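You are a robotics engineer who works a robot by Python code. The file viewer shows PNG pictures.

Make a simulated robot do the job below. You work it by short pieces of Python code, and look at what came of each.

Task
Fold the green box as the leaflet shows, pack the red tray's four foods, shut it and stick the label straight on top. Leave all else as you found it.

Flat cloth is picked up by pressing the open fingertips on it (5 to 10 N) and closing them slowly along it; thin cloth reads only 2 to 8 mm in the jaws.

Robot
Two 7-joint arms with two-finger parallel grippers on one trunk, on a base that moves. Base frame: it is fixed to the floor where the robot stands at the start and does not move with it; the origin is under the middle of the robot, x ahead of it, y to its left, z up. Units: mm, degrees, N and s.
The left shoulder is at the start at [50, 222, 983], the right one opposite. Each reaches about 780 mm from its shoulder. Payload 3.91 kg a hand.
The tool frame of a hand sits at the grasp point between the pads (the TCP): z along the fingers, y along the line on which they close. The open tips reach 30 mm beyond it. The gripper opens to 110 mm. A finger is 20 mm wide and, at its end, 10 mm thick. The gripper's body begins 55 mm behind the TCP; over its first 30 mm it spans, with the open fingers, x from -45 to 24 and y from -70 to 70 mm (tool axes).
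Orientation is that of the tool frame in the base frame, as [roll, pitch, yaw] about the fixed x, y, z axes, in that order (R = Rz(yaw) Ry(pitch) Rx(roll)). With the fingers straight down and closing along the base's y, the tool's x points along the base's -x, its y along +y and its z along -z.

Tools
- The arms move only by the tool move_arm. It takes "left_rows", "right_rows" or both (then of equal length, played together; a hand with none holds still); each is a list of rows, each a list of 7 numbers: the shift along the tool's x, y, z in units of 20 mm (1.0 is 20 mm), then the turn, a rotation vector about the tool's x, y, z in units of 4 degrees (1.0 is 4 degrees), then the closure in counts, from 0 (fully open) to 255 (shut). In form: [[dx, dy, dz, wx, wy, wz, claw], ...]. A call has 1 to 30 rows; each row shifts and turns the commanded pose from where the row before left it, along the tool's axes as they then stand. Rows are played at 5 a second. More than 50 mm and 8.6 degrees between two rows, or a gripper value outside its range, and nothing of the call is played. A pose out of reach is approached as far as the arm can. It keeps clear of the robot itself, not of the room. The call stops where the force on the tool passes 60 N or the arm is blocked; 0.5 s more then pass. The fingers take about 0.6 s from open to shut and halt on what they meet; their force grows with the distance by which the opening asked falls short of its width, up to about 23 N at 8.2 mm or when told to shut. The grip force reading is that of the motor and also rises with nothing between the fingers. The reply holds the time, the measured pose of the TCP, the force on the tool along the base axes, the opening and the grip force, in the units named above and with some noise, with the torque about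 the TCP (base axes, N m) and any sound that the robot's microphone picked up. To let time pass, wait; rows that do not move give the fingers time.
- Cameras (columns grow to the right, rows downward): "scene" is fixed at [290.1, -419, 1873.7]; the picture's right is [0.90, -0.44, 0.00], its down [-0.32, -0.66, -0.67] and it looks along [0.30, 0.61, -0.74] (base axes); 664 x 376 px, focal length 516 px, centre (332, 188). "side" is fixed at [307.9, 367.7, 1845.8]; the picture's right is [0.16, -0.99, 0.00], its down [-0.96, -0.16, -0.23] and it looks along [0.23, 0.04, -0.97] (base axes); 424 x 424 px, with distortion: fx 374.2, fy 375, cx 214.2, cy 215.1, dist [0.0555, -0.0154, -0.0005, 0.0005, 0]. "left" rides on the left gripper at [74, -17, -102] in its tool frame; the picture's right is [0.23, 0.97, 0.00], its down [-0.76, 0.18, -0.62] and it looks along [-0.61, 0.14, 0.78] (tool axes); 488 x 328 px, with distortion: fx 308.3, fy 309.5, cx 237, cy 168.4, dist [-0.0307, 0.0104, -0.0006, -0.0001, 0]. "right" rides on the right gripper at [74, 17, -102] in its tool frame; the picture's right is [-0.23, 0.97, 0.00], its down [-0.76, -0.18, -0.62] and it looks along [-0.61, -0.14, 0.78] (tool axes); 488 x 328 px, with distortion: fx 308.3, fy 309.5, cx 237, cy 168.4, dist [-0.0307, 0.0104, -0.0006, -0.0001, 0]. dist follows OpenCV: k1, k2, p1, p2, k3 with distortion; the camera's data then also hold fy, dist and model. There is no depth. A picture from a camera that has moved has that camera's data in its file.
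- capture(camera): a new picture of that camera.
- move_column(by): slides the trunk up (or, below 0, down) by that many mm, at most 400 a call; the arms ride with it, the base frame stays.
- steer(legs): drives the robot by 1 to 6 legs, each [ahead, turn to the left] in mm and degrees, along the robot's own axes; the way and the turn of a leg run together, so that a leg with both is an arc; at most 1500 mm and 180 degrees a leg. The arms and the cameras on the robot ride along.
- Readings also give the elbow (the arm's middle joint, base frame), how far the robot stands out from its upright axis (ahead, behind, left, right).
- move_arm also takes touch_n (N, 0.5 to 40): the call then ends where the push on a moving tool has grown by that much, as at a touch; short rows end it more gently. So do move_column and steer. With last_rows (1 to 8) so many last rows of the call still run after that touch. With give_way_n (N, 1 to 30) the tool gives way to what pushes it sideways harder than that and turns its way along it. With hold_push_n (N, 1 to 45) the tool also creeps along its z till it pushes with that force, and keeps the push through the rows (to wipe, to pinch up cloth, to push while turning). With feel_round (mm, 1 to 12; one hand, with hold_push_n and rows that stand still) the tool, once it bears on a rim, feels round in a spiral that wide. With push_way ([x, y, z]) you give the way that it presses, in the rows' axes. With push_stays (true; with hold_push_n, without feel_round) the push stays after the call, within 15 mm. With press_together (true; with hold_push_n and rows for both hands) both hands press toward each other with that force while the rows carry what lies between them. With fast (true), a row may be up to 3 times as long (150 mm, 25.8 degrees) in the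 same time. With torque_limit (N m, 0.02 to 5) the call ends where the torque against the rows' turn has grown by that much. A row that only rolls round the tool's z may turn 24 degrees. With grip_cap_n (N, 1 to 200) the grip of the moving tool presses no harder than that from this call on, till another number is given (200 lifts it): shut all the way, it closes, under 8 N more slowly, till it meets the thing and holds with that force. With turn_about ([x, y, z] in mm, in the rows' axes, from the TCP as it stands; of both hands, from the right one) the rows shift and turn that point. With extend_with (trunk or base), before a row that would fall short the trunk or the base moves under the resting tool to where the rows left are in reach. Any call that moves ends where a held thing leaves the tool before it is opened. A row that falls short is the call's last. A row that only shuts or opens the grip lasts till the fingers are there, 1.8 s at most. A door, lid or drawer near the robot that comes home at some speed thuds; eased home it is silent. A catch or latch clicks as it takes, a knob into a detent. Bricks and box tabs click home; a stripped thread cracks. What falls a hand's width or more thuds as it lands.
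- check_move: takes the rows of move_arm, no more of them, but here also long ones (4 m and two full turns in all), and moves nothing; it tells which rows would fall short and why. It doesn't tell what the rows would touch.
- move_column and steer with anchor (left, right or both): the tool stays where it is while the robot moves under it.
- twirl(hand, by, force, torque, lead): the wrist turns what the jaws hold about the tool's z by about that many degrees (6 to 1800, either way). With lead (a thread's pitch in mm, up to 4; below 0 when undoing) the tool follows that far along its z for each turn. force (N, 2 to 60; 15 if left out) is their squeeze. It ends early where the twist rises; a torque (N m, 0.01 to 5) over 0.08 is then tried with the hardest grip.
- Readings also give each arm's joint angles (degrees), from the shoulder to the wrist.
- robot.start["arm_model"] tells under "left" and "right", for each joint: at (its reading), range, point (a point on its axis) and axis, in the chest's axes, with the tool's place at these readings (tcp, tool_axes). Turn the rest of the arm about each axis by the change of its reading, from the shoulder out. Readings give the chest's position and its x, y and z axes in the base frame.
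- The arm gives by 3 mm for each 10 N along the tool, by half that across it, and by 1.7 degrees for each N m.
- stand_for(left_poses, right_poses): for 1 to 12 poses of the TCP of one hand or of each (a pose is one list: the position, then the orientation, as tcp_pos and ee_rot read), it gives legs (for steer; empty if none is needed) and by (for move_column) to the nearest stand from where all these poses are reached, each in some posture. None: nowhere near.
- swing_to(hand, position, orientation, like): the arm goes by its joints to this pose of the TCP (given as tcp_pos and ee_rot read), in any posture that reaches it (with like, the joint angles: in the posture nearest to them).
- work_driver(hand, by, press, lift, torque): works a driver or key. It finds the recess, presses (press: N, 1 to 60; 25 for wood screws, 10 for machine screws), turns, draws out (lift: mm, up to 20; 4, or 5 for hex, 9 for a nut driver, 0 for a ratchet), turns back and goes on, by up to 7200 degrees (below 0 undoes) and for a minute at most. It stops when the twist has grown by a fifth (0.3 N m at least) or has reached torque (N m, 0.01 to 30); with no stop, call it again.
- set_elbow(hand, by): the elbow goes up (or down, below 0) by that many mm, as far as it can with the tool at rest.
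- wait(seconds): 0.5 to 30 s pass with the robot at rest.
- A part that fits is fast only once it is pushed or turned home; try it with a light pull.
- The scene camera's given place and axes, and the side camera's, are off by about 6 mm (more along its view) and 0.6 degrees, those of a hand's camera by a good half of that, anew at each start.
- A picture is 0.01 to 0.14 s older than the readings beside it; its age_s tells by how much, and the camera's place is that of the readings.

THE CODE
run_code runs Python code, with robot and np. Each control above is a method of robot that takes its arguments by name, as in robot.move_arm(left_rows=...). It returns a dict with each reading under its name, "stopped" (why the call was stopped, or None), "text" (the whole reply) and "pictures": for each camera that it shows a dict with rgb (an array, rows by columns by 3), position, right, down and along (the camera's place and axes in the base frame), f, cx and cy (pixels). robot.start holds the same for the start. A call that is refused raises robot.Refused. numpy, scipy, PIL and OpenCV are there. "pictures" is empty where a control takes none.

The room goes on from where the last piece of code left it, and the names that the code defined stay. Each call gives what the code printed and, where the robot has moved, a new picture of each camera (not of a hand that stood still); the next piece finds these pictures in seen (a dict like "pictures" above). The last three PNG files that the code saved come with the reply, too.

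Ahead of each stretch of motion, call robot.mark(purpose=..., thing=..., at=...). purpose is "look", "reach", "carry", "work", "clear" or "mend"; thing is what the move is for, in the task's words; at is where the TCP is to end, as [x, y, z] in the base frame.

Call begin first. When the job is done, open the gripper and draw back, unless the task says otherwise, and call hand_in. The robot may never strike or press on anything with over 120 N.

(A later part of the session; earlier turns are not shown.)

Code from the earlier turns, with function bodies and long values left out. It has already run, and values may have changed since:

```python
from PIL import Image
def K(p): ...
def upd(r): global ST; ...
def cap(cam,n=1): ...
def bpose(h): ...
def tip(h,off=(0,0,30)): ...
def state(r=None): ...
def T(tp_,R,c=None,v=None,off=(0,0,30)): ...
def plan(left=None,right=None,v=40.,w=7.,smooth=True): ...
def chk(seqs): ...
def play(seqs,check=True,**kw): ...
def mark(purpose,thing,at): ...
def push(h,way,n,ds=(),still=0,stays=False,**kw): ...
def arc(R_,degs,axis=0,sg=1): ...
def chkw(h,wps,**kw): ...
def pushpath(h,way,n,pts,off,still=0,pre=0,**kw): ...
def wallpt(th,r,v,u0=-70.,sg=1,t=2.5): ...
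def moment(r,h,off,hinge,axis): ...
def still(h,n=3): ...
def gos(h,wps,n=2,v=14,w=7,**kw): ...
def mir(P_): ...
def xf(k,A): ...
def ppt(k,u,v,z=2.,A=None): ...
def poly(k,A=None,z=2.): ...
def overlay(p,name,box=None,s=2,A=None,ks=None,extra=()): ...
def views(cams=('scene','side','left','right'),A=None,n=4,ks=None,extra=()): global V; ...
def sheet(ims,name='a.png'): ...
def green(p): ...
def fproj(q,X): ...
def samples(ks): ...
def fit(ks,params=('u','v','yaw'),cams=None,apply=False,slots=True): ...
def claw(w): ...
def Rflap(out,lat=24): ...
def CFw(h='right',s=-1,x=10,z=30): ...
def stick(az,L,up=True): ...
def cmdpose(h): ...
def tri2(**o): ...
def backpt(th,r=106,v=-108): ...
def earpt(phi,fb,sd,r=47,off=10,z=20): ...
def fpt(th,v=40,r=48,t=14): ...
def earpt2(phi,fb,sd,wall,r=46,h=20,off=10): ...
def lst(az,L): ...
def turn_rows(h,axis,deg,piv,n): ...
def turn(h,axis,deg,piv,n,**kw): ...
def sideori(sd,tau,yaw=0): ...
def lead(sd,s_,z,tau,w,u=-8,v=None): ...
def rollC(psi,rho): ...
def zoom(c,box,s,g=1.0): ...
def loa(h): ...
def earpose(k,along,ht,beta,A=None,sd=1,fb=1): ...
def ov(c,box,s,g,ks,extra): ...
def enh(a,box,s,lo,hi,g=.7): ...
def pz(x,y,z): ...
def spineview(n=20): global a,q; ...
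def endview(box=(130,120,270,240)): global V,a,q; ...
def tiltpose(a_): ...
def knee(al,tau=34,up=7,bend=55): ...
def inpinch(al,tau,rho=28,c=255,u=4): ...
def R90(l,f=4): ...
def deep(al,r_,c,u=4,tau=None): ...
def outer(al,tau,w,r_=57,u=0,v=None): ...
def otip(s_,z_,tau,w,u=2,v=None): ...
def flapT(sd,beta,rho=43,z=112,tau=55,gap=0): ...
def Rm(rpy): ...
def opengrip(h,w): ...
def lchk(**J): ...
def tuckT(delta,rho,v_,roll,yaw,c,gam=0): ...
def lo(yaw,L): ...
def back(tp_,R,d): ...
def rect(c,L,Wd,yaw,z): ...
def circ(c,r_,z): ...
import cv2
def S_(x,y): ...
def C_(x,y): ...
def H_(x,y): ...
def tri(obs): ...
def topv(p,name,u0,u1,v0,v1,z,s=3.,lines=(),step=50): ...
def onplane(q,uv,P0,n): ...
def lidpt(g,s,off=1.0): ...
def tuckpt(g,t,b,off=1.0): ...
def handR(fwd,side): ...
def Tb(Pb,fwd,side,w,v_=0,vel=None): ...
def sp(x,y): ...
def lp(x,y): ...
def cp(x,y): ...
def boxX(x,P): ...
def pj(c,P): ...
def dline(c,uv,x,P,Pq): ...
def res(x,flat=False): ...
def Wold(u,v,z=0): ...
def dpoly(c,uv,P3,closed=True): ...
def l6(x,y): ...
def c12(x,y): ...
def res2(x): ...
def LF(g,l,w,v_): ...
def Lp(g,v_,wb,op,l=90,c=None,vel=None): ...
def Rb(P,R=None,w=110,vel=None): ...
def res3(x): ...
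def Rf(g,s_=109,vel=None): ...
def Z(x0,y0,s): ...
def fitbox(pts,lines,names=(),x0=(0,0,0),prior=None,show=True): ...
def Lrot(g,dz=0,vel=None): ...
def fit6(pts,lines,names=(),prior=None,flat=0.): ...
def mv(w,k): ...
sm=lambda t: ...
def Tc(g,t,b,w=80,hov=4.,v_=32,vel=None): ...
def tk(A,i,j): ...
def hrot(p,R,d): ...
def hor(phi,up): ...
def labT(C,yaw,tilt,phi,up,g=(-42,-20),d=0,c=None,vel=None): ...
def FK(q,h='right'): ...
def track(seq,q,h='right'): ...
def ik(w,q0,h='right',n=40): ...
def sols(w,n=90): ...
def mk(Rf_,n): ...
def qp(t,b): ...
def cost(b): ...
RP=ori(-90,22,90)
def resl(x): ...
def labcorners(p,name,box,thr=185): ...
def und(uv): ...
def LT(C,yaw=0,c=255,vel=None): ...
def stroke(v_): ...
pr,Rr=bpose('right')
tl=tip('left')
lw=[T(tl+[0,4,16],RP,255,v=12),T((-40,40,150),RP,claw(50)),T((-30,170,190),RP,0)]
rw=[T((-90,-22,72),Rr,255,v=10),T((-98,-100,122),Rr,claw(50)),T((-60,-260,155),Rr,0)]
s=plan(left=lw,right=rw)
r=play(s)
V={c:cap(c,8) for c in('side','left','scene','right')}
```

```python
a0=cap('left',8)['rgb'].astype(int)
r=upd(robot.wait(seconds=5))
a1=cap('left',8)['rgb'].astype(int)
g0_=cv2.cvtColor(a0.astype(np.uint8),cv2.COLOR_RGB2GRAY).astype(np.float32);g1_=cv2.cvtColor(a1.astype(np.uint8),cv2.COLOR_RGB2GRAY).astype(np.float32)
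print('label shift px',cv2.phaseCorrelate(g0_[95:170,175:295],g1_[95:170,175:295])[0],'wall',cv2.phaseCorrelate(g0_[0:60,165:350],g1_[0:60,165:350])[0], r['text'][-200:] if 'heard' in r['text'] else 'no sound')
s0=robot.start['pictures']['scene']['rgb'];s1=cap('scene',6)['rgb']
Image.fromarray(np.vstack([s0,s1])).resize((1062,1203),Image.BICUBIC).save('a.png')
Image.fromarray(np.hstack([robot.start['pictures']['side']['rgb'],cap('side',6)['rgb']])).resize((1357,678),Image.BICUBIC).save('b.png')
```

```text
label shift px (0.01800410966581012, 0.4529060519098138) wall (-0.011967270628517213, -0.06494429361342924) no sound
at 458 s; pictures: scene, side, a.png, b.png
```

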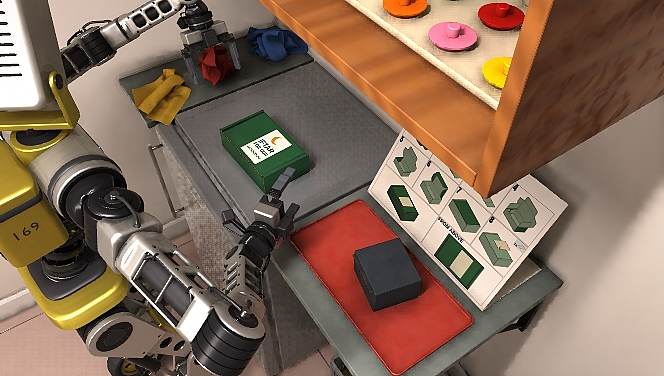

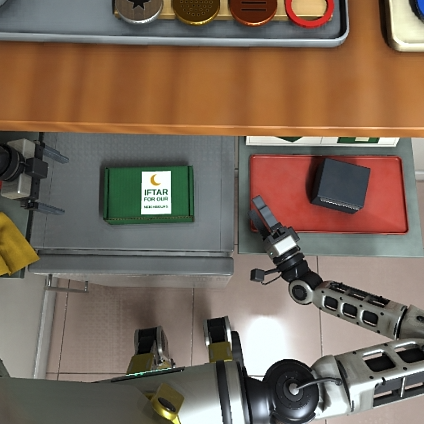

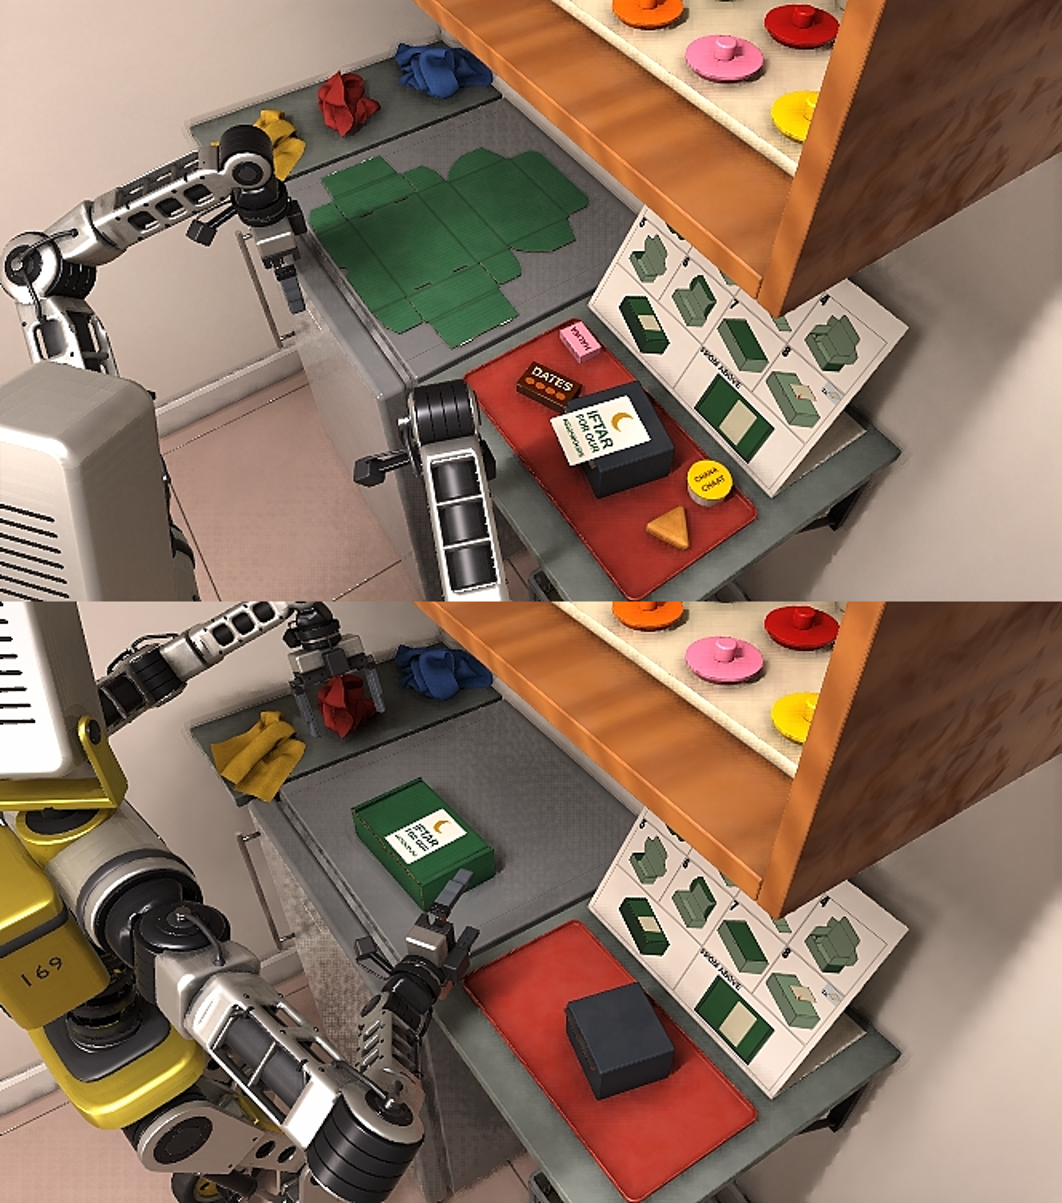

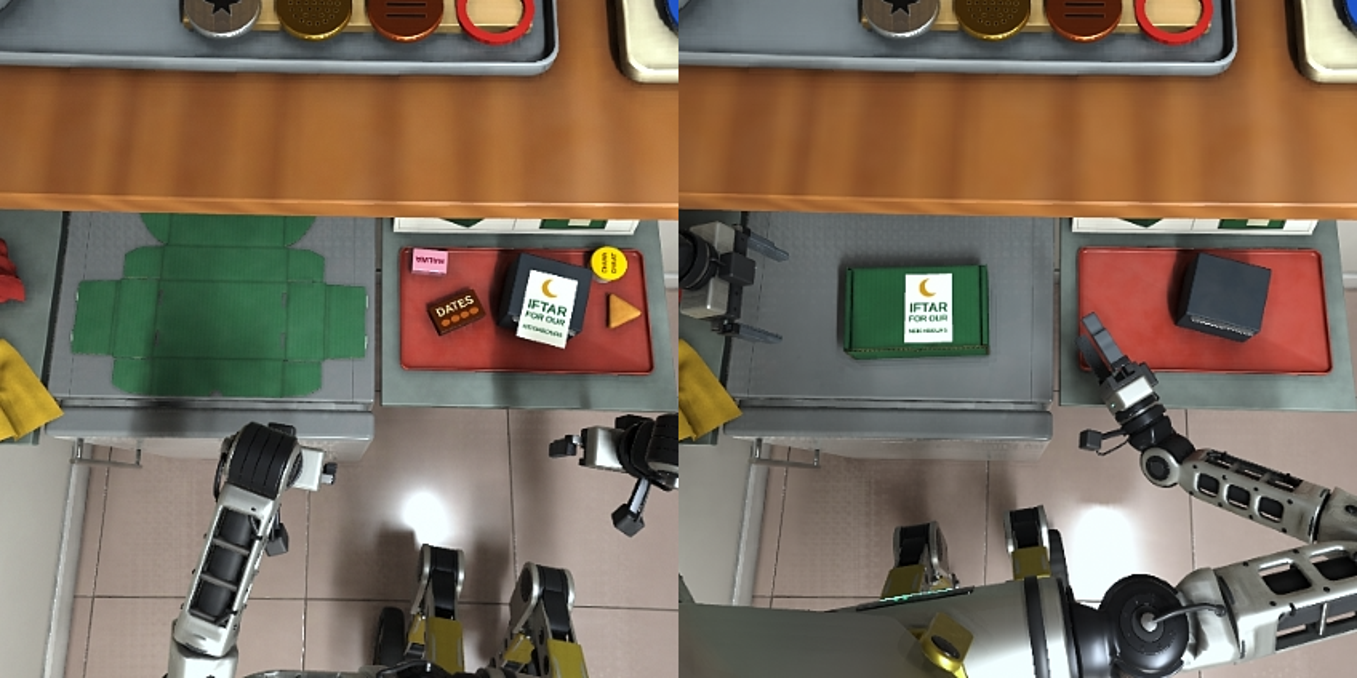

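```python
print('self',cv2.phaseCorrelate(g0_[95:170,175:295].copy(),g0_[95:170,175:295].copy())[0],'even',cv2.phaseCorrelate(g0_[92:172,175:295].copy(),g1_[92:172,175:295].copy())[0])
```

```text
self (0.0, 0.5) even (-0.02016338503381121, -0.017329155459734125)
at 458 s; pictures: none, as the robot has not moved
```

Request:
hand_in()

```text
Handed in.
```

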